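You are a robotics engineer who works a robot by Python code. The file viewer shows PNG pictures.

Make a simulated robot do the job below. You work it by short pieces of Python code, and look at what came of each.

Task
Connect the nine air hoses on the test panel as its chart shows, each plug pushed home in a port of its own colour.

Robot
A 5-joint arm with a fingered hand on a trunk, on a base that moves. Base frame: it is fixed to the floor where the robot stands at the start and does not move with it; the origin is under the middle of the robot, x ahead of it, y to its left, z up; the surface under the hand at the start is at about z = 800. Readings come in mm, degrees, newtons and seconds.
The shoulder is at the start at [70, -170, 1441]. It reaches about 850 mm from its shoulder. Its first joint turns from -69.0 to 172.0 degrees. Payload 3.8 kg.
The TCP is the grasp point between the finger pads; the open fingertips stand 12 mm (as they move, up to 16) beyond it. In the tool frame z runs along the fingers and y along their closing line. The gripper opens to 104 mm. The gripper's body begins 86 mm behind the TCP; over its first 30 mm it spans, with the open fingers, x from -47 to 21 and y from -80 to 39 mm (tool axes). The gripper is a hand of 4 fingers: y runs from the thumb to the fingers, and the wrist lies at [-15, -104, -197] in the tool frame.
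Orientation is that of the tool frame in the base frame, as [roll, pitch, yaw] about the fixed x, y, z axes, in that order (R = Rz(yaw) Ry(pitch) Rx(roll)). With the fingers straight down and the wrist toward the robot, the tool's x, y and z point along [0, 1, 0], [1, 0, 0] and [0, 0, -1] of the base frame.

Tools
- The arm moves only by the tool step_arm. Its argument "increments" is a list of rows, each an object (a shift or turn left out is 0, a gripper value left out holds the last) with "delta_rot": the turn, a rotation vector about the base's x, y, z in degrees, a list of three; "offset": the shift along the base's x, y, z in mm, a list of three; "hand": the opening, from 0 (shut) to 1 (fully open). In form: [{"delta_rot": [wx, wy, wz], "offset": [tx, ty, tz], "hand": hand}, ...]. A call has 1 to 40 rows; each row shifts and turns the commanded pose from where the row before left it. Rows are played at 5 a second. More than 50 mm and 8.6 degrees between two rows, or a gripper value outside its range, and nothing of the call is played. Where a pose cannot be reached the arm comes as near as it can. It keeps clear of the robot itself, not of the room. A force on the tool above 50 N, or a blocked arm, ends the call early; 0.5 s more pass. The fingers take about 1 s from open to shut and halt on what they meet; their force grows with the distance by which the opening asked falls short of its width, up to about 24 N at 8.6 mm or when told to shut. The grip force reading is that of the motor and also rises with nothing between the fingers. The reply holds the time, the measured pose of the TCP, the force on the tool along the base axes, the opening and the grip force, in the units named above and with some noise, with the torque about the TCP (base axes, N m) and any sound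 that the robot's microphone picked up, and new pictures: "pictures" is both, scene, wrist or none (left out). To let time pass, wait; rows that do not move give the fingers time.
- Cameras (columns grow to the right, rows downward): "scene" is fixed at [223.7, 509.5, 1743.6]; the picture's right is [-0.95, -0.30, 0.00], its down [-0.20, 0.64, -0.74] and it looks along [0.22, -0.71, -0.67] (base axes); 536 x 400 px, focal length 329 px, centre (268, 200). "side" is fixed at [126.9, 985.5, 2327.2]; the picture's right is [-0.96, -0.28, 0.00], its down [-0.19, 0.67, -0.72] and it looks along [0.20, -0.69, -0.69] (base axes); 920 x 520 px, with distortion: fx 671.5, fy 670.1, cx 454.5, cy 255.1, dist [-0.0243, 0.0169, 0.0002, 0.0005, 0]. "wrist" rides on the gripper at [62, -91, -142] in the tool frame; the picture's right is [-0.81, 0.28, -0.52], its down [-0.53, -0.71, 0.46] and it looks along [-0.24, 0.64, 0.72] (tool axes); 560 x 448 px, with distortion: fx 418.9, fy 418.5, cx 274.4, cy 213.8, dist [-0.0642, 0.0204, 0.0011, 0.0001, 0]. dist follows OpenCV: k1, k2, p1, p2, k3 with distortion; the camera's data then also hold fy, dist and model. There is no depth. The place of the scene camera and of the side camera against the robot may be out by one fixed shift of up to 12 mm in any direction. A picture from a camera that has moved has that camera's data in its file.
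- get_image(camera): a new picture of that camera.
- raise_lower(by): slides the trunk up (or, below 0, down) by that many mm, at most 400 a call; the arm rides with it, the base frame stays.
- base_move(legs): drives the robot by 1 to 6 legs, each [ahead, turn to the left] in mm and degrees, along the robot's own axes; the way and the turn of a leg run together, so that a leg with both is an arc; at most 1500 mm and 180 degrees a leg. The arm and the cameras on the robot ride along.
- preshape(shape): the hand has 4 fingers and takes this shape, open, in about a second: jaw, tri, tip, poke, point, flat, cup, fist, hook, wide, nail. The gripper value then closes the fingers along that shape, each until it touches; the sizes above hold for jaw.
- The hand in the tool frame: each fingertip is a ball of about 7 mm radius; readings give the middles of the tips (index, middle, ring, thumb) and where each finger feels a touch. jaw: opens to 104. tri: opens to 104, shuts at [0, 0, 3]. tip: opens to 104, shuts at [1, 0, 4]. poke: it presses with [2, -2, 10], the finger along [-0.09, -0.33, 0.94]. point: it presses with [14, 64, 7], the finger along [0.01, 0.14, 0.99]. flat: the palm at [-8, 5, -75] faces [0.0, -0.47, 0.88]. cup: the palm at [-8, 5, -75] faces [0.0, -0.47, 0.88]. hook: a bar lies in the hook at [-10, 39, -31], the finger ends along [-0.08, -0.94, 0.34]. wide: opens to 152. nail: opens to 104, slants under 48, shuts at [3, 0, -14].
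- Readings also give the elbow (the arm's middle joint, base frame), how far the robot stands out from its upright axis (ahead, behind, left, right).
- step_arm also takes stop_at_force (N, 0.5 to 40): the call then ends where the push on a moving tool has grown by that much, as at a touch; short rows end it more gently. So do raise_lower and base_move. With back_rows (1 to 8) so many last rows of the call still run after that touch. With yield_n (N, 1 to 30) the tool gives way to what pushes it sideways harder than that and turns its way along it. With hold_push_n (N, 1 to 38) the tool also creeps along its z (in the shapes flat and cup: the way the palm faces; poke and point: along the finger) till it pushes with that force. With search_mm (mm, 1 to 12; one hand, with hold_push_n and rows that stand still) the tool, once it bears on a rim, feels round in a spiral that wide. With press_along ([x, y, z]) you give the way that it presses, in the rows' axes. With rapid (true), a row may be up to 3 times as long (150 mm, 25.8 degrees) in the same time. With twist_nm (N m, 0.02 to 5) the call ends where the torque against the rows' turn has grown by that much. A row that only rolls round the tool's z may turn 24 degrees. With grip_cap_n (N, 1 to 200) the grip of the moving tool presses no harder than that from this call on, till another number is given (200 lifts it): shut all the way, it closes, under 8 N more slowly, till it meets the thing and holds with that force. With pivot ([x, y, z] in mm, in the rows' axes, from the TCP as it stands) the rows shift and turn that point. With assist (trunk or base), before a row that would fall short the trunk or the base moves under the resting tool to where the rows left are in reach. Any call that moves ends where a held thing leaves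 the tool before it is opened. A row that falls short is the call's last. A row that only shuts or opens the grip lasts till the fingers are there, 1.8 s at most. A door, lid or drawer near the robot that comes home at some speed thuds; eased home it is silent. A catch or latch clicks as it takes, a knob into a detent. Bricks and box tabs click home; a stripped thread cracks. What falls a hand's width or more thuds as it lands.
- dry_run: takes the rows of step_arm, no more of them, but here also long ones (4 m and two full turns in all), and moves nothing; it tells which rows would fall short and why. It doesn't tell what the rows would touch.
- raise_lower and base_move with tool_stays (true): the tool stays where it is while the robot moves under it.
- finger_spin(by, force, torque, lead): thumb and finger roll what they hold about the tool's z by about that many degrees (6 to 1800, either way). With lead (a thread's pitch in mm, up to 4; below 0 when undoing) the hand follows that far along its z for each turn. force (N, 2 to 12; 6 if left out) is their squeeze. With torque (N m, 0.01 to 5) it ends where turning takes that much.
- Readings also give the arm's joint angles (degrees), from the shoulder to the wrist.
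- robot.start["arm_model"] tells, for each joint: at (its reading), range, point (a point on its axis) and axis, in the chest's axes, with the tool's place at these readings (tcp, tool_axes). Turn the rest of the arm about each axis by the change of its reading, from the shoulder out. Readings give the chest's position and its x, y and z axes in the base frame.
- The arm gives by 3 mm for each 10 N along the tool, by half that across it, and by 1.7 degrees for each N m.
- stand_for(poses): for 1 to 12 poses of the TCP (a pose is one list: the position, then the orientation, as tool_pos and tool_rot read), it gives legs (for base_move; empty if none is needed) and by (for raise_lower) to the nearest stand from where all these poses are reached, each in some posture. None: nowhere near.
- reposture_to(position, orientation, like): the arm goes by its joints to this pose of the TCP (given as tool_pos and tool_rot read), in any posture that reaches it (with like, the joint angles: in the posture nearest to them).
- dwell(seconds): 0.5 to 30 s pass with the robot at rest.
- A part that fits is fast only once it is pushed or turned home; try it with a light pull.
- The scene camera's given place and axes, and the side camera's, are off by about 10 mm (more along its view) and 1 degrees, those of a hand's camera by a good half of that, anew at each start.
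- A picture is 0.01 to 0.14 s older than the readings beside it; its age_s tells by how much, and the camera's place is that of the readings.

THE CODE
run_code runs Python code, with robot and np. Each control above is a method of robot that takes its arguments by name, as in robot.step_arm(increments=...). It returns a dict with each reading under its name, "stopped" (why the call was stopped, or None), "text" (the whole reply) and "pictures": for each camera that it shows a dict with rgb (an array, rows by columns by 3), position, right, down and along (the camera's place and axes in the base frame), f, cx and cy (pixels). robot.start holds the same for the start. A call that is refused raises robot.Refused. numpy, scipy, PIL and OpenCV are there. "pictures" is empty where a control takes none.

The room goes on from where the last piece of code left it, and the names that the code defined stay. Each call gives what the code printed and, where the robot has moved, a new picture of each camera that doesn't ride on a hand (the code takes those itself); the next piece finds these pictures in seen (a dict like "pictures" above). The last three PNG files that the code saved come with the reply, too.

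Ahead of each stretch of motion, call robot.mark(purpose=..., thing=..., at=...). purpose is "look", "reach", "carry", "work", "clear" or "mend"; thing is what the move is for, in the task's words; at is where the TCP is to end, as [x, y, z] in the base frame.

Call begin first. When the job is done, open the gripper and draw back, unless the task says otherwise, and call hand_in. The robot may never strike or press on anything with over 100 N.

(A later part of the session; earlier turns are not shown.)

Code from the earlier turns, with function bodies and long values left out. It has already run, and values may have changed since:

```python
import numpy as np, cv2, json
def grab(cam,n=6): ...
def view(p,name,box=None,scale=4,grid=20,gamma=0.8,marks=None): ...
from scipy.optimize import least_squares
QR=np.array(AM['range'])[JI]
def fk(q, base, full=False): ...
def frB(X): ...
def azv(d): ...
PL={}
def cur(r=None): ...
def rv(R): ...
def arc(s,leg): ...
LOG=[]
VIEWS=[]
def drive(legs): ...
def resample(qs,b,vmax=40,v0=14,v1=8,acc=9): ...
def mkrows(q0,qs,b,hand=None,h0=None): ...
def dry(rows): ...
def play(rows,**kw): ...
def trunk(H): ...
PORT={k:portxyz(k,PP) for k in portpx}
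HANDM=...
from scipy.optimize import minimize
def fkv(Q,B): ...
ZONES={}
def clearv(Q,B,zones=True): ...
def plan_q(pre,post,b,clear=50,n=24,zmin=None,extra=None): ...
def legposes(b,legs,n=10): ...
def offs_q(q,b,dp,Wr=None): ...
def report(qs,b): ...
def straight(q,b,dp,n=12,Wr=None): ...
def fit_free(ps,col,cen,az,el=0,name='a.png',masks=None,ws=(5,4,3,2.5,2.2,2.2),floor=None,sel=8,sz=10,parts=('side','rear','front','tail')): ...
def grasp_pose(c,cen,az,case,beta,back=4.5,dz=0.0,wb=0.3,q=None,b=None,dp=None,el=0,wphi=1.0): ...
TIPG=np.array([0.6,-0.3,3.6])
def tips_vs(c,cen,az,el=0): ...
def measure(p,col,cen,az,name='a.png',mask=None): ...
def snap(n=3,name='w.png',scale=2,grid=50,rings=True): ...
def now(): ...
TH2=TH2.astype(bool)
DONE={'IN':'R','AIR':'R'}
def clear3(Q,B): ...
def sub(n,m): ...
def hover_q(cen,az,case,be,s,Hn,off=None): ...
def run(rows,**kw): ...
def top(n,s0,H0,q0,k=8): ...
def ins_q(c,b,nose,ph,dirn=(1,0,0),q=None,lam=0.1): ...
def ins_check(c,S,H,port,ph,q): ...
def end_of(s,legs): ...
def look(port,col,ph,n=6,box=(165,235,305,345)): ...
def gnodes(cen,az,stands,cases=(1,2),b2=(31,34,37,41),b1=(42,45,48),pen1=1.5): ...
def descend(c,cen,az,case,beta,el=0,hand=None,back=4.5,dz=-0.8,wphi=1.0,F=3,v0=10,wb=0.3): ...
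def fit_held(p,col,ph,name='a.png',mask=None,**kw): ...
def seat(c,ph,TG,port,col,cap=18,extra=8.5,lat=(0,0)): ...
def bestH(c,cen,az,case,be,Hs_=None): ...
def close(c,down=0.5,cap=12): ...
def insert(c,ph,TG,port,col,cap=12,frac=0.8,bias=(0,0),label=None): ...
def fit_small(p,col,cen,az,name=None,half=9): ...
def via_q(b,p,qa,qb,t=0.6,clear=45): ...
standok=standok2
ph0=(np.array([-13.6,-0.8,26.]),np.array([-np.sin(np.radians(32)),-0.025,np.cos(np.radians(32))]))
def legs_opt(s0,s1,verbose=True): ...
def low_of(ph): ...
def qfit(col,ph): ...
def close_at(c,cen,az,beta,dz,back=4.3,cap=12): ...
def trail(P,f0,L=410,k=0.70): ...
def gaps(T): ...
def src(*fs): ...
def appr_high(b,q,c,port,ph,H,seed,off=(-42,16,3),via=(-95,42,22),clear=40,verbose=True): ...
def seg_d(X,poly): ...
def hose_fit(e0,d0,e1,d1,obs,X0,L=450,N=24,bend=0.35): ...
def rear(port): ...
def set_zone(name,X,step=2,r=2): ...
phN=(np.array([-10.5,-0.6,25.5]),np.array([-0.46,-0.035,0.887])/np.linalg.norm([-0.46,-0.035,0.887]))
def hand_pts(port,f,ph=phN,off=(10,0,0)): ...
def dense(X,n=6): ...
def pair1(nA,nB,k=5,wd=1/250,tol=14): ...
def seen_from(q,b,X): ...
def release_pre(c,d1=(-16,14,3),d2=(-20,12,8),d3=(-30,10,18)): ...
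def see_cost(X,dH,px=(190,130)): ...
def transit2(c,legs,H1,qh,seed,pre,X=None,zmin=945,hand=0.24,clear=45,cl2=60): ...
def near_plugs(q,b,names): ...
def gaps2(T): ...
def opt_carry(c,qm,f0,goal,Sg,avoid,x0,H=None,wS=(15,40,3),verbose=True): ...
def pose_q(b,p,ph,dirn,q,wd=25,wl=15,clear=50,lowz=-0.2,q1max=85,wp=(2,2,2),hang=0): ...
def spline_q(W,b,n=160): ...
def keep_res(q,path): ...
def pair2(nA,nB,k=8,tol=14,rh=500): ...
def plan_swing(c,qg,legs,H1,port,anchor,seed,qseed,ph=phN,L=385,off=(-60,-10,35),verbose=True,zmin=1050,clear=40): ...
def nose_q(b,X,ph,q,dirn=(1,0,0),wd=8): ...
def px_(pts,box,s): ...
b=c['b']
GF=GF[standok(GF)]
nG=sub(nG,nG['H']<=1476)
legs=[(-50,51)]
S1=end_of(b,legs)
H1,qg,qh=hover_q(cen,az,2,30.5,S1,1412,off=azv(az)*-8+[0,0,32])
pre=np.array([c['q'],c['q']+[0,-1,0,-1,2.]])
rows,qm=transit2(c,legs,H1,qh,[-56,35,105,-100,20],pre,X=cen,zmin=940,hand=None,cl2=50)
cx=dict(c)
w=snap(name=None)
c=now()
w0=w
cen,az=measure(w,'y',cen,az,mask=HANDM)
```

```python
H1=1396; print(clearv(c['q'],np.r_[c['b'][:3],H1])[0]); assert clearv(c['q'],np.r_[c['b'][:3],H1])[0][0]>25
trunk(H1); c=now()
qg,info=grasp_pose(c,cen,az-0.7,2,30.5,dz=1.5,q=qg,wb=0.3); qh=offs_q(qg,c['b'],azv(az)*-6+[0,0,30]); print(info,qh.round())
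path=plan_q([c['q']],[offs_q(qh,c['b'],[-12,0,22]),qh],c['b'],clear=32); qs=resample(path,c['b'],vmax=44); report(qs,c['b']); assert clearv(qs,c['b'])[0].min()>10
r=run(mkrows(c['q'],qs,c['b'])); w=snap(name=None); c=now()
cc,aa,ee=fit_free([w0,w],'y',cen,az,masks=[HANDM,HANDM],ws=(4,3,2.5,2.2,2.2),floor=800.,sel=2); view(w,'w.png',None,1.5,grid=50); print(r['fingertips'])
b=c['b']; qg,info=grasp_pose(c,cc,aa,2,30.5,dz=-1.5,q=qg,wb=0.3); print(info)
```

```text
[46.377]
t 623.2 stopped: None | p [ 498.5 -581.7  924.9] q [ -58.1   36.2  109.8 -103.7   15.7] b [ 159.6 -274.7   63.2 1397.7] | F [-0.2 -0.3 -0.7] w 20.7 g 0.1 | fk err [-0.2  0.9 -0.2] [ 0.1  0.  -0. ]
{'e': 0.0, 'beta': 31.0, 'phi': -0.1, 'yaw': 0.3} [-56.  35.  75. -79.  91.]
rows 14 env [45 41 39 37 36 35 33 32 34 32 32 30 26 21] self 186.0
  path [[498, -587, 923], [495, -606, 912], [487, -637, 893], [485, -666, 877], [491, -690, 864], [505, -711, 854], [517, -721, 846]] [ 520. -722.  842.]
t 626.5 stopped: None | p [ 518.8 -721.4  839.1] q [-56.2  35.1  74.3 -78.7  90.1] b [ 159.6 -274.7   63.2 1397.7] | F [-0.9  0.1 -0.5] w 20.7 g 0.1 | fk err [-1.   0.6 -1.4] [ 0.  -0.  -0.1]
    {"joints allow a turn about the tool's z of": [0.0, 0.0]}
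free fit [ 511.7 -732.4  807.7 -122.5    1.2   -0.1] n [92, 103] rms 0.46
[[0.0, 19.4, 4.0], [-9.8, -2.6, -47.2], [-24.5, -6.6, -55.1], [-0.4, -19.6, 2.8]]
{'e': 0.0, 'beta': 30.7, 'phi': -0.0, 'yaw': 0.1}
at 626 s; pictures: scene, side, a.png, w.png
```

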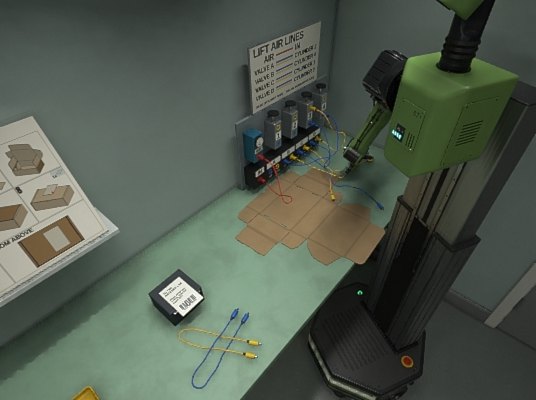

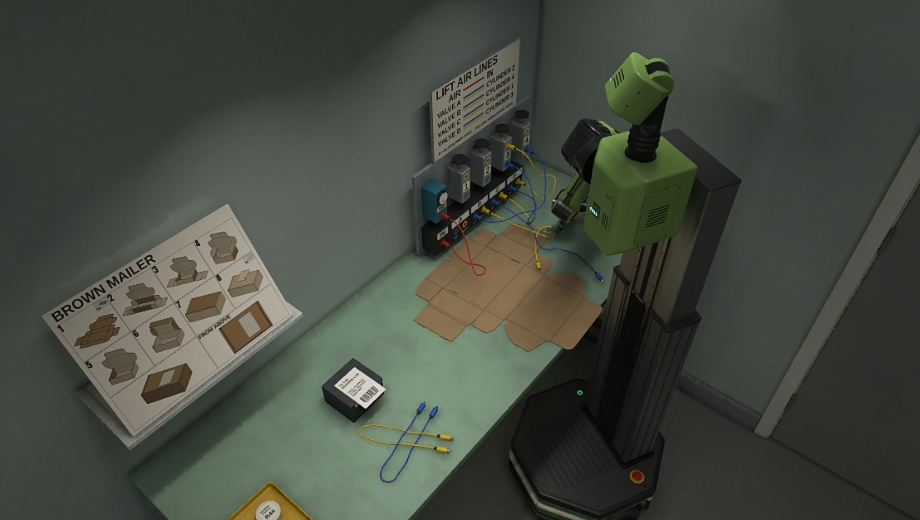

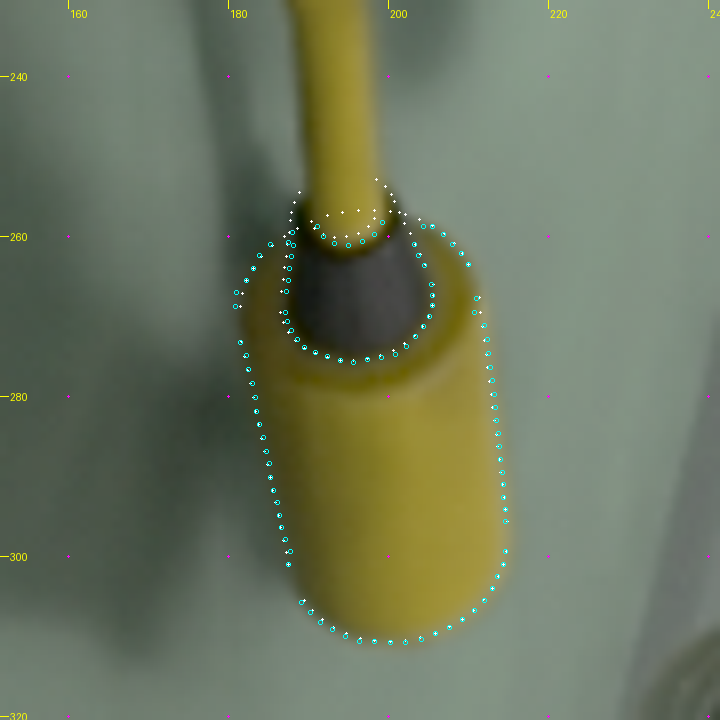

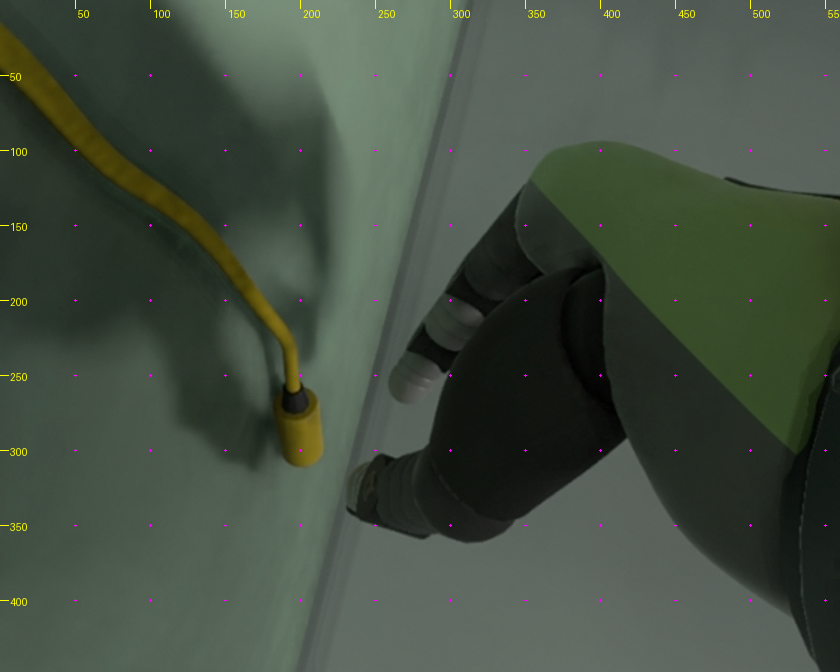

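```python
cen=np.array([cc[0],cc[1],807.]); az=-122.0
c,w=descend(c,cen,az,2,30.3,hand=0.205,back=4.8,dz=-1.7,F=3.5); tips_vs(c,cen,az)
dn=0.8 if LOG[-1]['ft_force'][2]<2.5 else 0.5
c,w=close(c,down=dn,cap=12)
ph=fit_held(w,'y',ph0,mask=TH2,name='a.png',ygrip=-0.5); ph=fit_held(w,'y',ph,mask=TH2,name='a.png',ygrip=-0.5); print(low_of(ph))
b=c['b']
for lg in([(50,-50)],[(70,-50)],[(30,-48)]):
    qm,q0_,q1_=plan_swing(c,c['q'],lg,b[3],'4y',rear('By'),[-55,65,134,-85,-30],[-20,55,108,-58,-105],zmin=1000,L=355,off=(-60,-5,15)); ins_check(c,end_of(b,lg),b[3],'4y',phN,q0_)
```

```text
{'e': 0.0, 'beta': 31.1, 'phi': -0.2, 'yaw': 0.4} [9.0, 35.0, 70.0, 184.0]
t 628.3 stopped: None | p [ 516.9 -725.9  809.8] q [-49.7  32.6  63.6 -73.3  87.5] b [ 159.3 -274.4   63.2 1396.8] | F [1.2 0.1 1.2] w 19.6 g 0.1 | fk err [0.7 0.7 1.1] [-0. -0.  0.]
    {'touch': [[2.4, 19.2, 12.1], None, None, [4.0, -22.7, 11.4]], "joints allow a turn about the tool's z of": [0.0, 0.0]}
tips against plug: along -5.1 side 0.4 up -0.2
t 630.0 stopped: None | p [ 517.1 -727.   809.6] q [-49.8  32.7  63.6 -73.3  87.6] b [ 159.2 -274.3   63.2 1396.8] | F [ 0.7 -0.3  7.4] w 5.7 g 12.2 | fk err [ 0.3  0.4 -0. ] [-0.1  0.  -0.1]
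    {'mean force': [0.95, -1.87, 6.47], 'touch': [[2.9, 10.9, 8.2], None, None, [-0.5, -4.8, 3.4]], "joints allow a turn about the tool's z of": [0.0, 0.0]}
   tips [0.9, 13.0, 4.9] [0.2, -9.8, 3.1]
held n 68 rms 0.55 dr -0.3 | ahead 0.1 low -1.2 y -0.5 beta -30.6 yaw -1.6 nose [-11.7  -1.1  22.2]
held n 68 rms 0.55 dr -0.3 | ahead 0.1 low -1.2 y -0.5 beta -30.6 yaw -1.6 nose [-11.7  -1.1  22.2]
-1.058222721803401
6.72 qm [-62.  76. 138. -78. -33.] hand [ 656. -295. 1000.] [ 607. -503. 1000.] [ 501. -638. 1000.] nose [ 0.9  0.3 -0.2] [ 0.8 -0.5 -0.2] low z -0.35 tether 226.0 352.0 clear 40.0 | ins [ -24.   61.  113.  -63. -102.] 84.6 S [ 197. -244.   13. 1397.]
1396.8 [-37.  75. 118. -61. -81.] [ -23.   61.  113.  -64. -102.] [ -18.   57.  110.  -64. -110.] e 0.0 0.0 phi 88.4 83.6 dir [-0.1 -0.1] [-0.  0.] [-0.  0.] clear [24.0, -5.0, 116.0, 271.0]
6.67 qm [-60.  69. 138. -84. -30.] hand [ 649. -325. 1000.] [ 594. -518. 1000.] [ 488. -640. 1000.] nose [ 1.   0.1 -0.1] [ 0.7 -0.7 -0.1] low z -0.35 tether 218.0 355.0 clear 40.0 | ins [-32.  70. 114. -61. -90.] 85.7 S [ 212. -232.   13. 1397.]
1396.8 [-42.  79. 119. -61. -77.] [-32.  70. 114. -61. -90.] [ -24.   63.  111.  -62. -101.] e 0.0 0.0 phi 88.6 83.6 dir [ 0.  -1.9] [0. 0.] [-0.  0.] clear [24.0, -5.0, 118.0, 282.0]
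6.67 qm [-62.  76. 138. -78. -32.] hand [ 658. -295. 1000.] [ 606. -504. 1000.] [ 500. -640. 1000.] nose [ 0.9  0.3 -0.2] [ 0.9 -0.5 -0.2] low z -0.36 tether 225.0 354.0 clear 40.0 | ins [ -22.   61.  112.  -65. -102.] 84.3 S [ 182. -256.   15. 1397.]
1396.8 [-34.  72. 117. -64. -85.] [ -22.   61.  112.  -65. -103.] [ -17.   57.  109.  -65. -109.] e 0.0 0.0 phi 87.0 83.5 dir [-0.  -0.1] [-0.  0.] [-0.  0.] clear [24.0, -5.0, 115.0, 272.0]
at 630 s; pictures: scene, side, a.png
```

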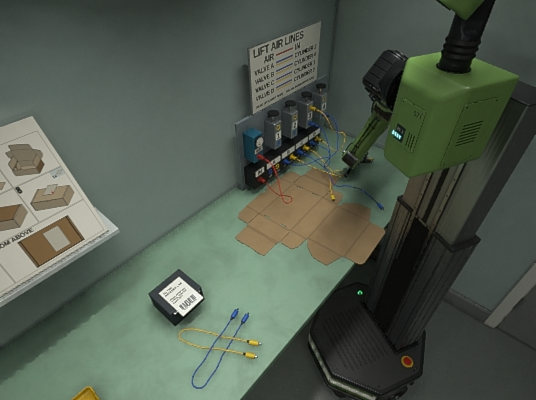

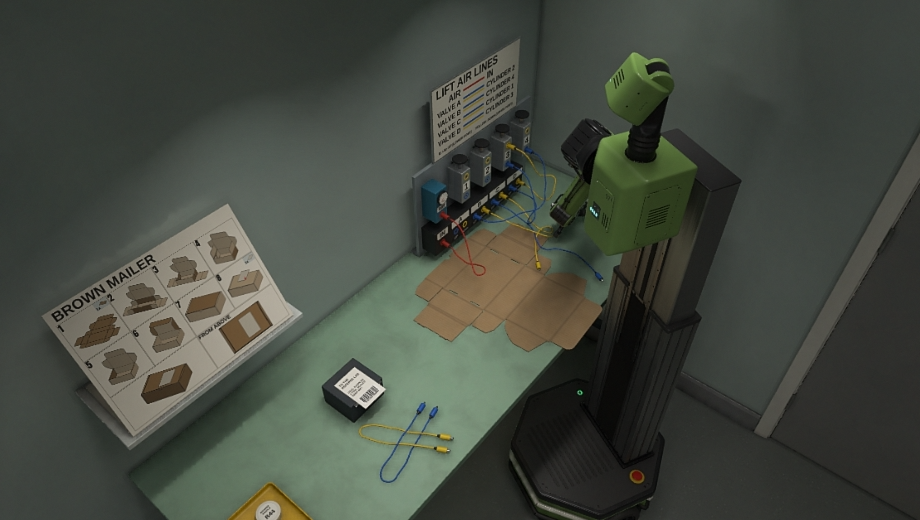

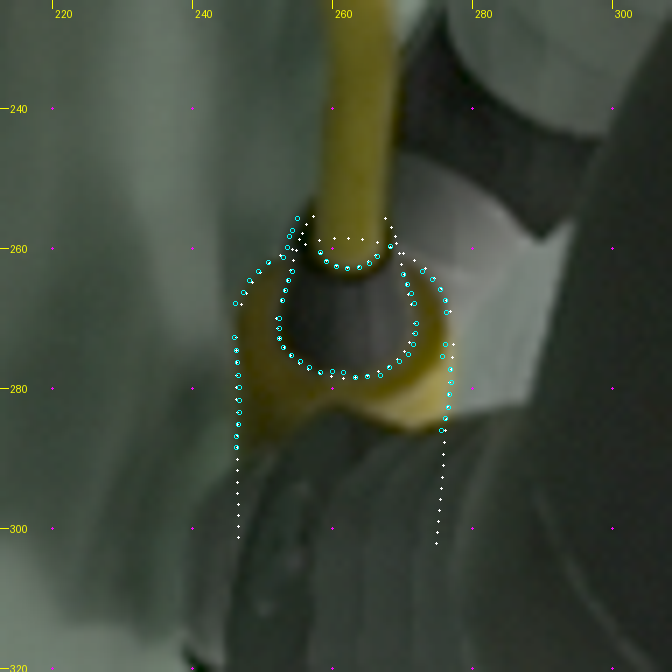

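```python
legs=[(35,-50)]; qm,q0_,q1_=plan_swing(c,c['q'],legs,b[3],'4y',rear('By'),[-55,65,134,-85,-30],[-20,55,108,-58,-105],zmin=1025,L=362,off=(-60,-5,15))
pre=straight(c['q'],b,(-2,2,14),n=5); qa=via_q(b,np.array([505,-650,905.]),pre[-1],qm,t=0.25); qb=via_q(b,np.array([545,-490,990.]),pre[-1],qm,t=0.6); print(qa.round(),qb.round())
path=np.r_[pre,spline_q([pre[-1],qa,qb,qm],b)[1:]]; qs1=resample(path,b,vmax=46,v0=8,v1=18,acc=10); report(qs1,b); p,R,_=fkv(qs1,b); d_=np.linalg.norm(p-45*R@phN[1]-rear('By'),axis=1); print(d_.round(),qs1.min(0).round(),qs1.max(0).round())
b2=np.r_[end_of(b,legs),b[3]]; P4=PORT['4y']; a_=np.array([-0.44,-0.03,0.897]); phx=(TIPG+22.5*a_+[-0.8,-0.3,-0.4],a_/np.linalg.norm(a_))
q0,e=ins_q(c,b2,P4,phx,q=q0_); q1,e1=ins_q(c,b2,P4+[-24,-1,2],phx,q=q0,lam=0.1)
q2=nose_q(b2,P4+[-62,2,6],phx,q1*0.8+qm*0.2); q3=nose_q(b2,P4+[-140,25,-4],phx,q1*0.45+qm*0.55); print(q0.round(),q1.round(),q2.round(),q3.round(),e1)
qs2=resample(spline_q([qm,q3,q2,q1],b2),b2,vmax=42,v0=16,v1=6,acc=11); report(qs2,b2); p,R,_=fkv(qs2,b2); print(clear3(qs2,b2)[0].round(),np.linalg.norm(p-45*R@phx[1]-rear('By'),axis=1).round(),qs2.min(0).round(),qs2.max(0).round())
```

```text
7.03 qm [-50.  64. 138. -91. -40.] hand [ 674. -292. 1025.] [ 619. -516. 1025.] [ 503. -659. 1025.] nose [ 1.   0.1 -0.1] [ 0.7 -0.7 -0.1] low z -0.34 tether 236.0 362.0 clear 39.0 | ins [ -19.   57.  112.  -65. -108.] 84.6 S [ 186. -253.   13. 1397.]
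[-61.  36.  98. -92.  21.] [ -61.   48.  132. -109.   10.]
rows 26 env [-6  4  7 12 19 26 32 33 34 38 42 43 42 41 55 72 80 83 87 90 88 71 56 46 41 39] self 140.0
  path [[516, -727, 814], [505, -722, 832], [491, -712, 851], [487, -691, 876], [504, -620, 919], [538, -508, 980], [587, -425, 1005], [635, -358, 1013], [669, -302, 1023]] [ 674. -292. 1025.]
[321. 320. 321. 323. 325. 327. 328. 329. 328. 325. 319. 306. 285. 267. 254. 247. 242. 237. 232. 228. 225. 224. 226. 229. 233. 236.] [ -62.   33.   65. -109.  -40.] [-50.  64. 139. -74.  89.]
[ -20.   58.  111.  -63. -108.] [-28.  65. 116. -62. -97.] [-37.  74. 123. -69. -85.] [-50.  80. 135. -80. -70.] 0.0034267821967299008
rows 13 env [93 90 87 85 83 82 74 57 41 21 15  8  6] self 164.0
  path [[508, -660, 1027], [516, -660, 1032], [528, -659, 1038], [541, -657, 1044], [555, -654, 1049], [570, -651, 1055], [588, -648, 1059], [617, -649, 1065], [654, -660, 1069], [687, -674, 1070], [707, -677, 1068], [717, -677, 1066], [720, -676, 1065]] [ 720. -676. 1065.]
[197. 200. 205. 210. 215. 208. 193. 166. 132.  97.  78.  67.  64.] [361. 360. 357. 354. 350. 344. 338. 329. 323. 321. 317. 313. 312.] [-52.  65. 116. -90. -97.] [-28.  80. 138. -62. -41.]
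at 630 s; pictures: none, as the robot has not moved
```

```python
def fast_approach(c,qs2,q1,port,phx,off):
    cb=cur(); q1n,e=ins_q(c,cb['b'],PORT[port]+off,phx,q=q1,lam=0.1); t=np.linspace(0,1,len(qs2)+1)[1:,None]
    return play(mkrows(cb['q'],qs2+t*(q1n-q1),cb['b']))
def held(r): return r['stopped'] is None and r['touch'] is not None and r['touch'][0] is not None
rows=mkrows(c['q'],qs1,b); assert dry(rows).startswith('every')
robot.mark(purpose='carry',thing='yellow hose plug to cylinder 4 upper port',at=list(frB(PORT['4y']+[-48,0,2])))
r=play(rows,grip_cap_n=12); assert held(r)
r=drive(legs); assert held(r)
r=fast_approach(c,qs2,q1,'4y',phx,np.array([-24,-1,2])); assert held(r)
c,w,ph,TG=look('4y','y',phx,n=2); print(low_of(ph)); d=c['pt']+c['Rt']@ph[0]-TG; view(w,'w.png',None,1.5,grid=50)
if abs(low_of(ph))<2.2 and abs(d[1:]).max()<9 and -32<d[0]<-14:
    c,w,ph,TG,ok=insert(c,ph,TG,'4y','y',cap=12,frac=0.9,bias=(0,-0.3),label='yellow plug into cylinder 4 upper port'); print(ok)
```

```text
t 635.6 stopped: None | p [ 674.1 -291.1 1021.8] q [-47.9  62.2 137.6 -91.5 -42.2] b [ 159.3 -273.3   63.2 1397.2] | F [-0.9 -0.   0.3] w 5.4 g 5.2 | fk err [ 0.9 -0.9 -0.9] [0.  0.  0.1]
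    {'touch': [[1.0, 6.8, 4.6], None, None, [0.6, -5.8, 3.4]], "joints allow a turn about the tool's z of": [0.0, 0.0]}
t 638.4 stopped: None | p [ 503.9 -658.3 1022.8] q [-47.8  62.2 137.6 -91.5 -42.2] b [ 186.4 -251.1   13.1 1397.4] | F [0.5 0.3 0. ] w 3.2 g 6.0 | fk err [-0.1 -2.4 -0.4] [-0.1  0.1  0.1]
    {'touch': [[0.9, 8.0, 4.9], None, None, [0.0, -6.9, 4.4]]}
t 641.6 stopped: None | p [ 719.1 -678.3 1064.7] q [-28.2  65.6 115.6 -62.5 -96.3] b [ 186.  -251.4   13.2 1397.4] | F [ 0.  -0.5  0.3] w 4.5 g 5.5 | fk err [-0.6 -2.4 -1.2] [0.1 0.  0. ]
    {'touch': [[0.2, 7.6, 3.9], None, None, [-0.5, -7.1, 4.0]], "joints allow a turn about the tool's z of": [0.0, 0.0]}
rings ['3y', '4y'] [ 1.99  0.24  0.31  0.05 -0.06 -0.02] max res 0.1
held n 59 rms 0.37 dr -0.1 | ahead 5.0 low -0.5 y 1.2 beta -26.3 yaw -2.0 nose [-11.8   0.3  27.9]
TG [-0.1 -0.   0. ] nose-port [-17.4  -3.    0.5] dir [0.  0.2] rear [-52.6  -3.    0.3]
-0.3972824913337766
end q [ -19.   57.  111.  -64. -110.] dir [0. 0.]
t 644.3 stopped: stopped in row 10: the force on the tool changed by as much as was asked; the commanded pose now lies on the row's line, as far along as the tool got | p [ 741.3 -674.4 1063.7] q [ -20.6   58.6  112.1  -62.9 -107.3] b [ 186.1 -254.2   13.2 1397. ] | F [-0.7  0.4 -1.5] w 2.5 g 8.4 | fk err [-0.1  1.  -0.8] [ 0.1  0.1 -0.1]
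    {'touch': [[2.5, 8.0, 5.2], None, None, [-0.2, -6.5, 3.6]], "joints allow a turn about the tool's z of": [0.0, 0.0], 'stopped in row 10': "the force on the tool changed by as much as was asked; the commanded pose now lies on the row's line, as far along as the tool got"}
held n 62 rms 0.51 dr -0.0 | ahead 5.0 low 0.1 y 1.2 beta -25.6 yaw -1.3 nose [-11.    0.5  28.3]
no rings
TG [0. 0. 0.] nose-port [ 2.  -1.5 -1.3] dir [-0.2 -0.4] rear [-33.2  -1.3  -1.1]
NOT IN
False
at 644 s; pictures: scene, side, w.png, a.png
```

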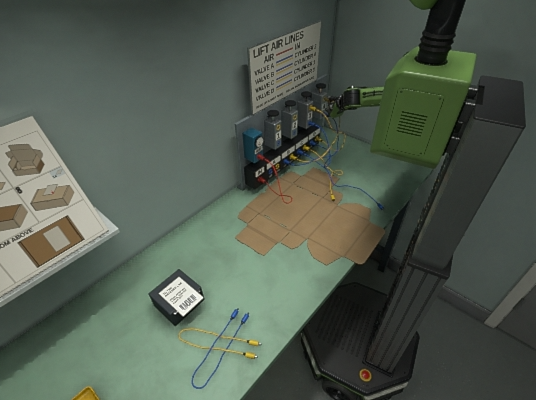

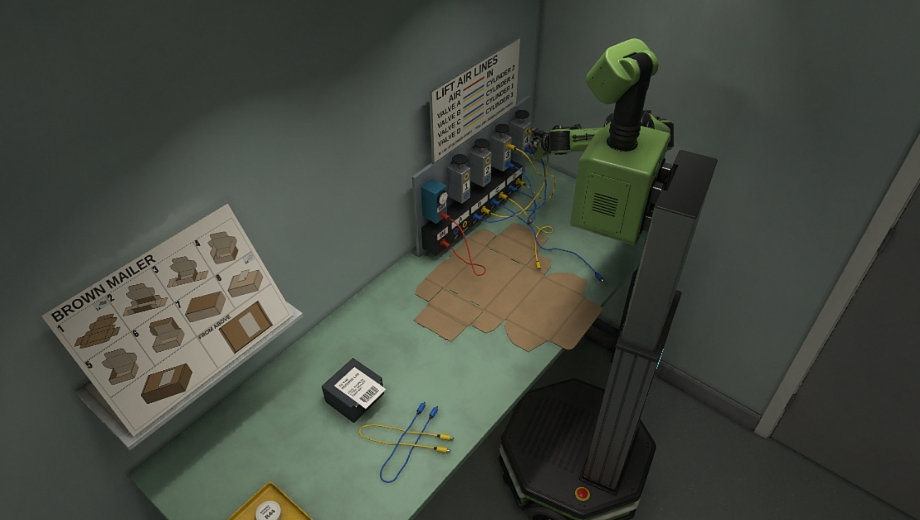

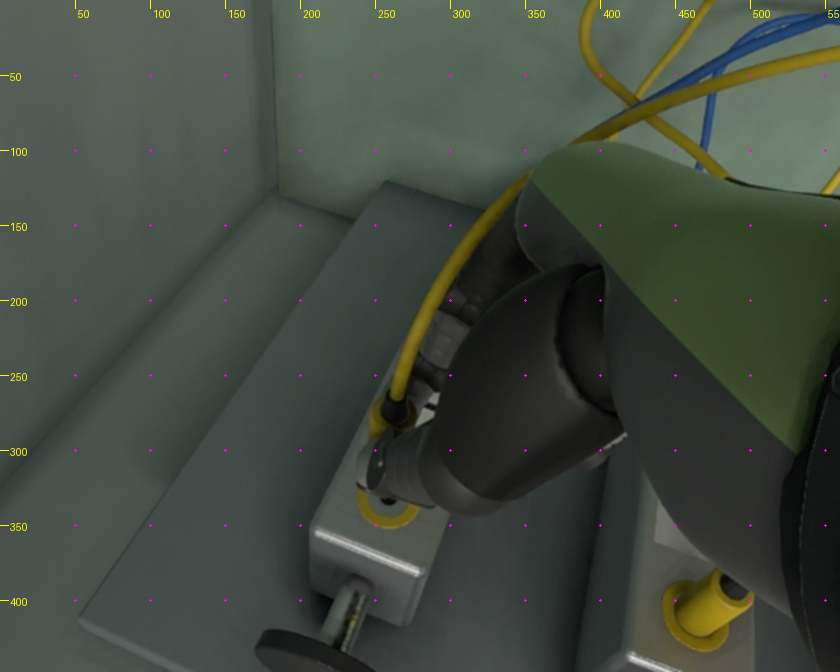

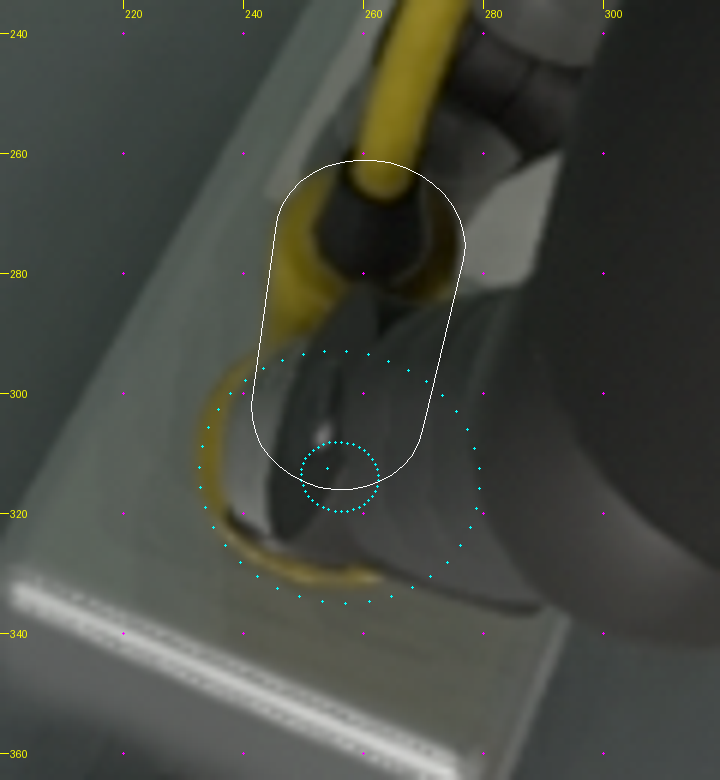

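```python
c,w,ph,ok=seat(c,ph,TG+[-1.0,0,0],'4y','y',lat=(0.4,0.4)); print(ok)
```

```text
t 646.4 stopped: None | p [ 750.  -675.4 1065.5] q [ -16.6   55.3  109.9  -63.7 -112.5] b [ 182.1 -253.    13.2 1396.3] | F [-12.8   1.2  -3.8] w 1.6 g 18.2 | fk err [ 1.2 -1.1  2.8] [ 0.1 -0.1  0. ]
    {'touch': [[0.6, 7.9, 5.8], None, None, [-0.1, -5.9, 3.3]], "joints allow a turn about the tool's z of": [0.0, 0.0], 'heard': 'snap'}
held n 58 rms 0.45 dr -0.2 | ahead 2.0 low -0.3 y 0.9 beta -25.0 yaw -1.6 nose [-9.8  0.3 25.5]
SNAP nose [ 7.9 -1.7 -0.9]
t 647.7 stopped: None | p [ 749.7 -675.2 1062.8] q [ -18.4   56.9  111.   -63.5 -109.9] b [ 186.2 -254.7   13.2 1397.3] | F [ 3.9 -0.8 -2.1] w 1.4 g 18.5 | fk err [ 1.8  1.  -2.5] [0.1 0.1 0.1]
    {'mean force': [1.3, -2.65, -1.66], 'touch': [[-0.3, 8.1, 5.4], None, None, [-0.6, -5.6, 4.0]], "joints allow a turn about the tool's z of": [0.0, 0.0]}
held n 54 rms 0.54 dr -0.1 | ahead 4.2 low -0.5 y 1.1 beta -25.1 yaw -1.5 nose [-10.9   0.5  27.4]
PULL [ 2.2 -1.9 -1.7] nose [ 9.1 -1.8 -0.8]
True
at 648 s; pictures: scene, side
```

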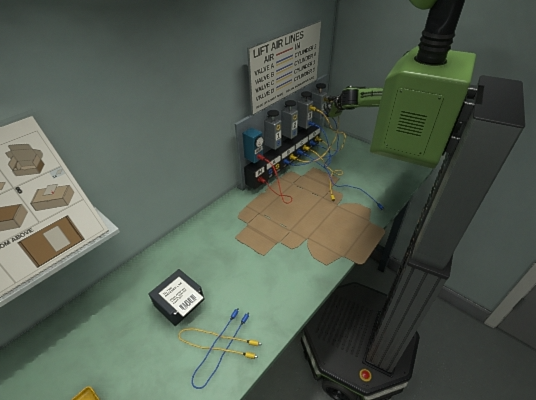

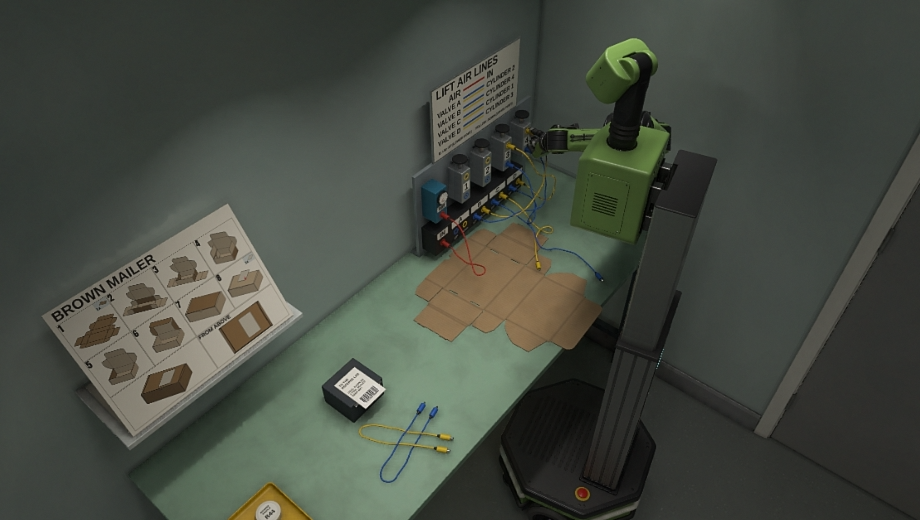

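```python
DONE['4y']='Y2'; ZONES['p4y']=((PORT['4y']+[-34,-7,-7]).tolist(),(PORT['4y']+[0,7,7]).tolist()); c=now(); b=c['b']
sd=grab('side',6); cen,az=fit_small(sd,'y',*PL['Y3a']); PL['Y3a']=(cen,az); PL['Y3b']=fit_small(sd,'y',*PL['Y3b'])
GL=np.array([[u,v,p] for u in range(80,221,20) for v in range(380,621,20) for p in np.arange(50,73,2.5)],float); GL=GL[standok(GL)]
nY3=gnodes(cen,az-0.7,GL,cases=(2,),b2=(30.5,)); nY3=sub(nY3,(nY3['H']<=1466)); js=top(nY3,b,b[3],c['q'],k=8)
for j in js[:3]: legs_opt(b,nY3['S'][j])
view(VIEWS[[i for i,v in enumerate(VIEWS) if v['r']['time_s']==486.1][0]],'w.png',None,1,grid=0); view(sd,'sd.png',(345,390,465,495),9,grid=0,gamma=0.7); print(PORT['IN'],PORT['AIR'])
```

```text
small fit [ 327.7  279.9 -151.3] 6.7
small fit [ 311.   312.2 -151.2] 7.972
0 17.93 case 2 [100. 520.  55.] 1460.0 [ -25.   17.   67. -106.   93.] x 30.5 cs 0.42 cl 15.0 528.0 null [-0.03  0.05 -0.06 -0.56 -0.16  0.81] legs [-2068.   -17.  2282.    58.]
1 18.21 case 2 [120. 540.  55.] 1460.0 [ -28.   17.   68. -104.   94.] x 30.5 cs 0.43 cl 16.0 527.0 null [-0.04  0.05 -0.05 -0.53 -0.18  0.82] legs [-2094.   -17.  2335.    58.]
5 18.37 case 2 [160. 560.  55.] 1444.0 [ -36.   15.   76. -105.   96.] x 30.5 cs 0.44 cl 15.0 527.0 null [-0.05  0.05 -0.05 -0.48 -0.23  0.85] legs [-2096.   -17.  2384.    58.]
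2 18.48 case 2 [140. 560.  55.] 1460.0 [ -32.   16.   69. -102.   95.] x 30.5 cs 0.43 cl 16.0 527.0 null [-0.05  0.05 -0.05 -0.51 -0.2   0.83] legs [-2120.   -17.  2389.    58.]
8 18.64 case 2 [180. 580.  55.] 1436.0 [ -40.   15.   79. -103.   97.] x 30.5 cs 0.46 cl 16.0 527.0 null [-0.06  0.05 -0.04 -0.45 -0.24  0.86] legs [-2122.   -17.  2437.    58.]
4 18.76 case 2 [160. 580.  55.] 1460.0 [-35.  15.  69. -99.  96.] x 30.5 cs 0.43 cl 16.0 527.0 null [-0.05  0.05 -0.05 -0.49 -0.22  0.84] legs [-2147.   -17.  2442.    58.]
3 19.03 case 2 [180. 600.  55.] 1460.0 [-37.  15.  69. -96.  97.] x 30.5 cs 0.43 cl 15.0 527.0 null [-0.05  0.04 -0.05 -0.47 -0.23  0.85] legs [-2173.   -17.  2496.    58.]
12 19.53 case 2 [120. 560.  52.] 1444.0 [ -31.   18.   73. -106.   92.] x 30.5 cs 0.5 cl 15.0 527.0 null [-0.04  0.05 -0.06 -0.56 -0.16  0.81] legs [-2294.   -17.  2530.    56.]
[100. 520.  55.] 1728 [[-250.0, 60.0], [479.0, 32.0], [488.0, -50.0]]
[120. 540.  55.] 1717 [[-225.0, 60.0], [467.0, 32.0], [505.0, -50.0]]
[160. 560.  55.] 1714 [[-225.0, 60.0], [451.0, 28.0], [541.0, -46.0]]
[ 767.448 -227.525  871.114] [ 767.116 -227.293  988.134]
at 648 s; pictures: w.png, sd.png
```

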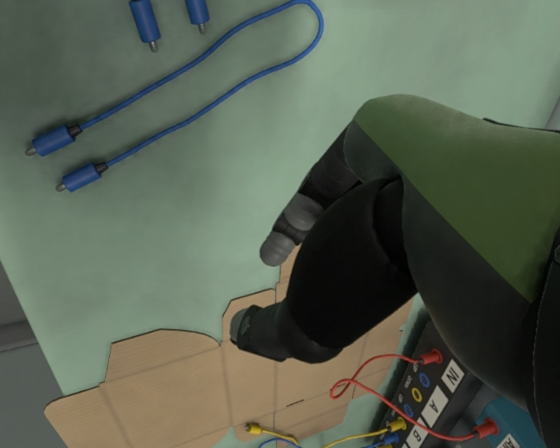

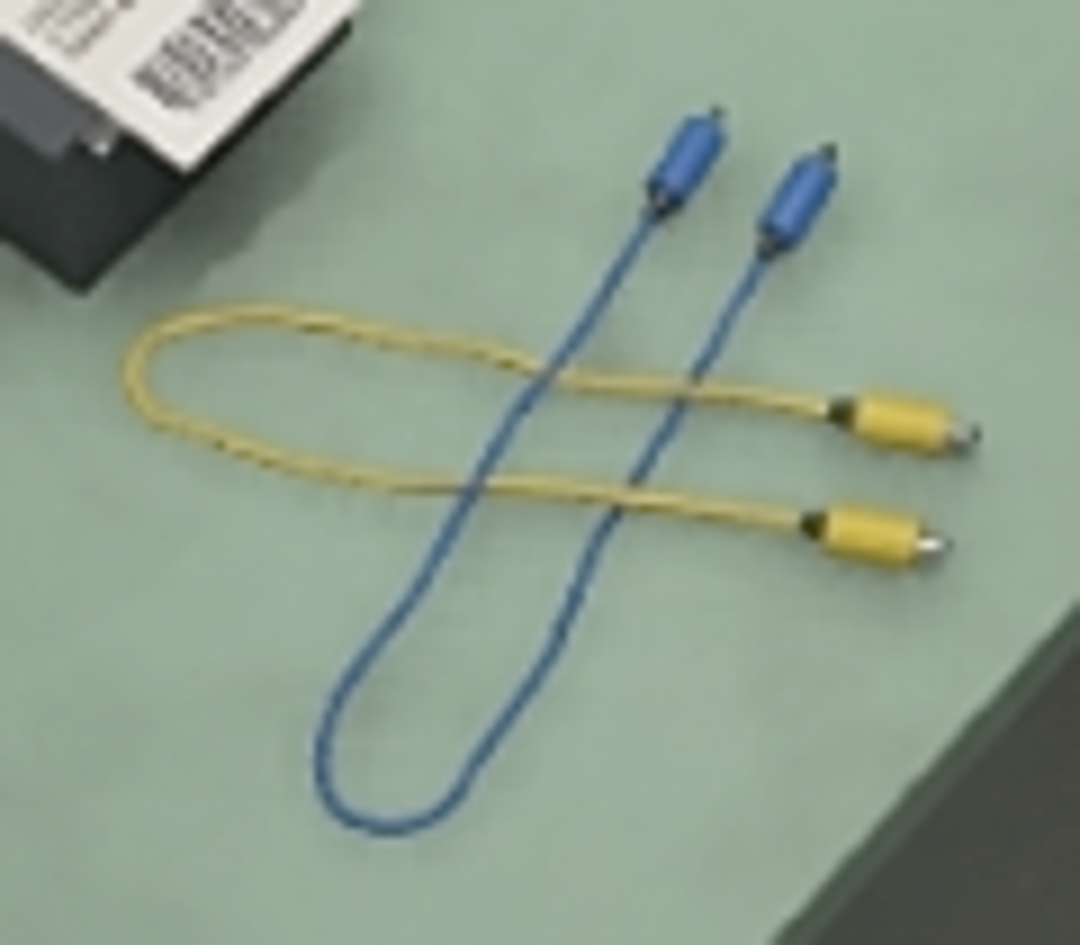

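```python
def legs_nm(s0,s1,starts):
    s0=np.array(s0[:3],float); s1=np.array(s1[:3],float); out=[]
    def viol(P):
        c_=np.cos(np.radians(P[:,2])); n=np.sin(np.radians(P[:,2])); v=np.maximum(P[:,0]-255,0)
        for x,y in((-272,100),(-272,-100),(-110,100),(-110,-100)): v=np.maximum(v,P[:,0]+c_*x-n*y-200)
        return v
    def cost(x):
        L=x.reshape(-1,2)*[100,15]; s=s0; P=[]
        for l in L: P+=[arc(s,(l[0]*t,l[1]*t)) for t in np.linspace(0.1,1,10)]; s=P[-1]
        P=np.array(P); return np.hypot(L[:,0],6*L[:,1]).sum()/100+(((s-s1)/[3,3,0.4])**2).sum()+(viol(P)**2).sum()/20
    for x0 in starts:
        f=minimize(cost,(np.array(x0,float)/[100,15]).ravel(),method='BFGS'); L=[(round(a,1),round(t,2)) for a,t in (f.x.reshape(-1,2)*[100,15]).tolist()]; out.append((f.fun+0.7*len(L),L)); print(round(f.fun,1),L,end_of(s0,L).round(1),standok(legposes(np.r_[s0,1400],L)[:,:3]).all())
    return min(out)[1]
for S_ in([100,520,55],[80,500,55],[100,480,57.5]):
    l_=legs_nm(b,S_,[[(-140,70),(700,12),(190,-40)],[(-200,90),(900,-45)]])
print([(nY3['S'][j].tolist(),nY3['H'][j],nY3['cs'][j].round(2),nY3['Q'][j,3].round()) for j in np.argsort(nY3['S'][:,1]+nY3['S'][:,0])[:6]])
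```

```text
15.0 [(-184.5, 70.96), (599.4, 18.17), (323.9, -47.33)] [100.1 520.   55. ] True
20.6 [(-496.6, 101.51), (1224.0, -59.69)] [100.2 520.   55. ] False
15.0 [(-190.9, 69.85), (583.9, 21.98), (324.2, -50.03)] [ 80.1 499.9  55. ] True
21.0 [(-526.2, 102.99), (1229.8, -61.16)] [ 80.1 499.9  55. ] False
14.5 [(-192.9, 69.11), (551.3, 19.89), (334.3, -44.7)] [100.1 479.9  57.5] True
19.3 [(-452.9, 99.19), (1136.1, -54.87)] [100.2 479.9  57.5] False
[([100.0, 520.0, 55.0], np.float64(1460.0), np.float64(0.42), np.float64(-106.0)), ([80.0, 560.0, 52.5], np.float64(1460.0), np.float64(0.78), np.float64(-102.0)), ([100.0, 560.0, 52.5], np.float64(1452.0), np.float64(0.63), np.float64(-104.0)), ([120.0, 540.0, 55.0], np.float64(1460.0), np.float64(0.43), np.float64(-104.0)), ([80.0, 580.0, 50.0], np.float64(1444.0), np.float64(0.92), np.float64(-104.0)), ([100.0, 580.0, 50.0], np.float64(1436.0), np.float64(0.8), np.float64(-106.0))]
at 648 s; pictures: none, as the robot has not moved
```

```python
legs=[(-184.5,71),(599.4,18.2),(323.9,-47.3)]; S1=end_of(b,legs); H1,qg,qh=hover_q(cen,az-0.7,2,30.5,S1,1460,off=azv(az)*-8+[0,0,32]); print(S1,H1,qg.round(),qh.round())
ZONES['h4y']=([640,-685,990],[737,-660,1070])
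pre=release_pre(c,d1=(-12,11,1),d2=(-16,3,14),d3=(-30,-2,18)); print(pre[::6].round().tolist())
rows,qm=transit2(c,legs,H1,qh,[-54,32,132,-104,22],pre,X=cen,zmin=935,clear=45)
```

```text
[ 99.116 520.039  55.1  ] 1459.0 [ -24.   17.   66. -106.   93.] [ -28.   18.   76. -113.   93.]
[[-18.0, 57.0, 111.0, -64.0, -110.0], [-19.0, 57.0, 113.0, -65.0, -109.0], [-20.0, 57.0, 114.0, -66.0, -108.0], [-23.0, 60.0, 117.0, -67.0, -105.0], [-25.0, 63.0, 119.0, -68.0, -101.0], [-32.0, 72.0, 123.0, -69.0, -91.0], [-48.0, 93.0, 126.0, -70.0, -64.0]]
mid [ -52.   32.  134. -107.   20.] clear 115.0 113.0 hand [ 281. -587.  935.] [420. -10. 997.] [392. 336. 997.] seen [ 80. 186. 311.]
rows 30 env [-21 -15  -6  -7  -8  -6  -4   8  16  22  27  27  28  32  36  42  52  66  81  88 101 109 124 125 118 114 113 114 115 115] self 113.0
  path [[743, -672, 1066], [699, -664, 1093], [675, -633, 1091], [638, -609, 1082], [588, -606, 1047], [495, -613, 984], [362, -616, 938], [283, -591, 934]] [ 281. -587.  935.]
every row is in reach
at 648 s; pictures: scene, side
```

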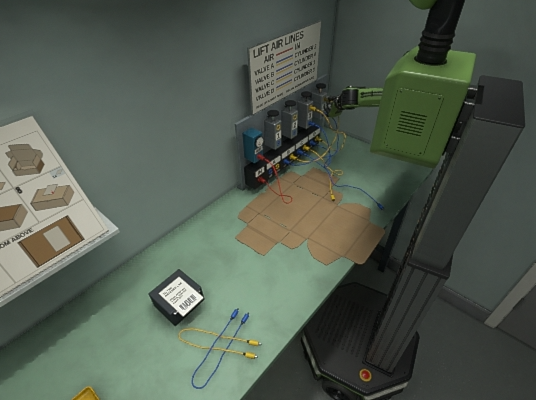

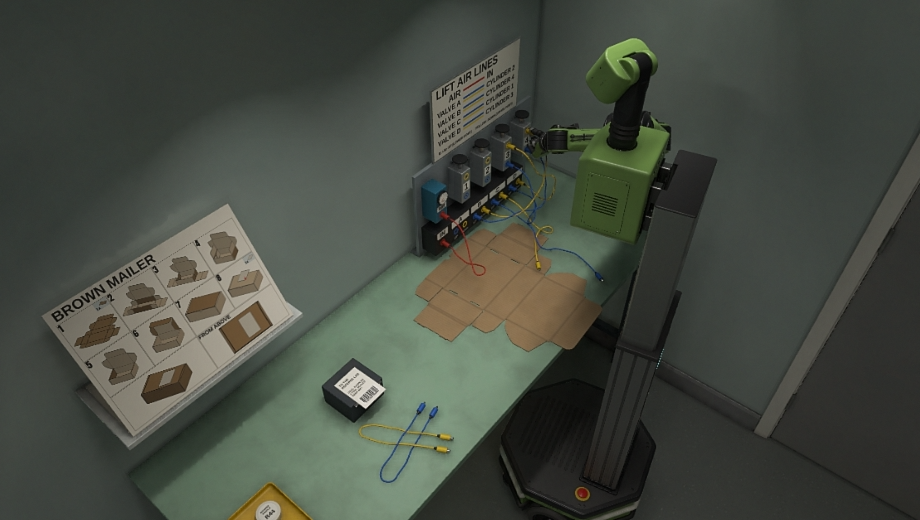

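```python
def tcp_q(b,p,qref,Rref=None,wR=0):
    qref=np.array(qref,float); lo=QR[:,0]+3; hi=QR[:,1]-4
    def res(q):
        pp,R=fk(q,b); return np.r_[(pp-p)/0.5,(q-qref)/15,wR*np.degrees(rv(R@Rref.T))/15 if wR else []]
    return least_squares(res,np.clip(qref,lo+.1,hi-.1),bounds=(lo,hi)).x
def withdraw(c,qm,vias,fr,hand=0.24,vmax=44):
    b=c['b']; p0,R0=fk(c['q'],b); W=[c['q']]+[tcp_q(b,p0+np.array(d,float),c['q']+(qm-c['q'])*f,R0,wR=max(0,1.5-10*f)) for d,f in zip(vias,fr)]+[qm]
    qs=resample(spline_q(W,b),b,vmax=vmax,v0=7,v1=10); report(qs,b); print(np.round(W).astype(int).tolist())
    rows=[{'hand':hand}]+mkrows(c['q'],qs,b); print(dry(rows)); return rows
rows=withdraw(c,qm,[(-12,11,1),(-32,14,15),(-90,8,36),(-200,20,20)],[0,0.02,0.14,0.42])
```

```text
rows 23 env [-21 -15  -6  -6  -2  15  24  38  56  76  98 122 127 132 138 145 153 150 137 128 121 117 115] self 113.0
  path [[743, -671, 1065], [692, -665, 1092], [616, -665, 1105], [546, -656, 1084], [478, -647, 1042], [407, -631, 996], [333, -608, 957], [286, -590, 937]] [ 281. -587.  935.]
[[-18, 57, 111, -64, -110], [-20, 57, 114, -66, -109], [-23, 61, 120, -72, -105], [-26, 63, 129, -90, -89], [-33, 59, 140, -107, -55], [-52, 32, 134, -107, 20]]
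every row is in reach
at 648 s; pictures: scene, side
```

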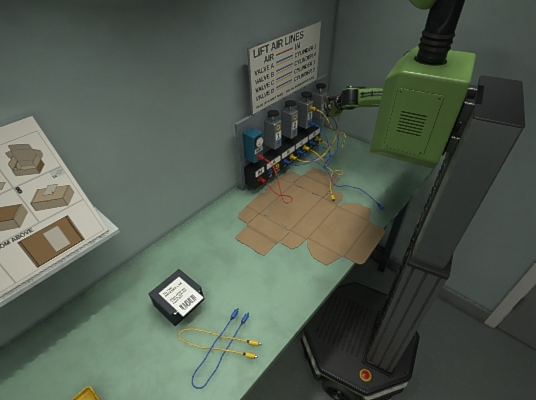

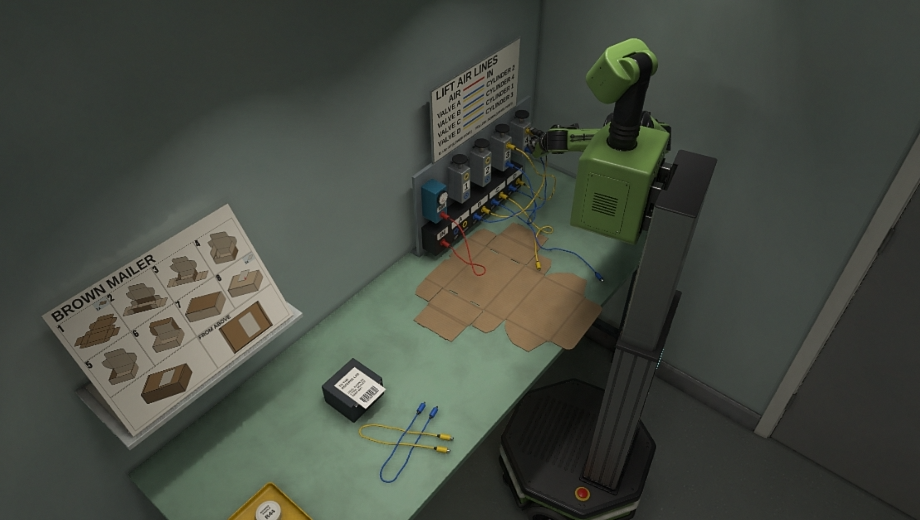

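```python
robot.mark(purpose='clear',thing='yellow plug in cylinder 4 upper port',at=list(frB(fk(qm,c['b'])[0])))
r=play(rows[:5],stop_at_force=4)
if r['stopped'] is None:
    r=run(rows[5:]); robot.mark(purpose='reach',thing='yellow hose plug for valve A DOWN',at=list(frB(cen))); trunk(H1); drive(legs); w=snap(name=None); c=now(); w0=w
    view(w,'w.png',None,1.5,grid=50); cen,az=measure(w,'y',cen,az,mask=HANDM); print(cen,az,bestH(c,cen,az-0.8,2,30.5))
sd=grab('side',4); view(sd,'sd.png',(470,110,650,300),5,grid=10)
```

```text
t 651.7 stopped: None | p [ 691.6 -663.4 1090.7] q [-25.1  62.6 124.1 -79.9 -98.7] b [ 186.2 -253.7   13.2 1396.6] | F [ 0.7  0.1 -0.8] w 27.6 g 0.1 | fk err [-0.7  0.4 -0.4] [ 0.1 -0.  -0. ]
    {"joints allow a turn about the tool's z of": [0.0, 0.0]}
t 655.9 stopped: None | p [ 278.7 -586.2  935.5] q [ -52.2   32.4  134.4 -106.5   20.1] b [ 186.1 -253.5   13.2 1396.6] | F [-0.2 -0.2 -0.1] w 27.6 g 0.0 | fk err [-0.7  0.4  0.8] [ 0.  0. -0.]
    {"joints allow a turn about the tool's z of": [0.0, 0.0]}
t 657.2 stopped: None | p [ 279.2 -586.7  995.5] q [ -52.2   32.3  134.3 -106.4   20. ] b [ 187.5 -254.1   13.2 1459.7] | F [ 0.1 -0.3 -0.8] w 27.6 g 0.1 | fk err [-1.1  0.3 -1.7] [-0.  -0.   0.2]
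t 666.1 stopped: None | p [391.2 325.2 996.7] q [ -52.3   32.4  134.3 -106.2   20.2] b [ 101.6  515.5   54.7 1459.5] | F [-0.3 -0.5  0.3] w 27.6 g 0.0 | fk err [-0.8 -2.4 -0.1] [-0.  0.  0.]
rings ['IN', 'Ab'] [-0.33 -0.2  -0.2   0.08  0.07 -0.15] max res 0.4
bench fit [ 326.7  280.1 -151.8   -0.3] n 87 rms 0.4 {'front': 0.0, 'tside': 0.22, 'junc': -0.38, 'tend': -0.12, 'side': 0.01, 'rear': -0.28}
[326.711 280.09  807.   ] -151.80081534148135 (np.float64(0.35000000000000075), np.float64(1453.5), {'e': 0.0, 'beta': 30.6, 'phi': -0.1, 'yaw': 0.1}, array([ -24.,   17.,   68., -107.,   93.]))
at 666 s; pictures: scene, side, w.png, a.png, sd.png
```

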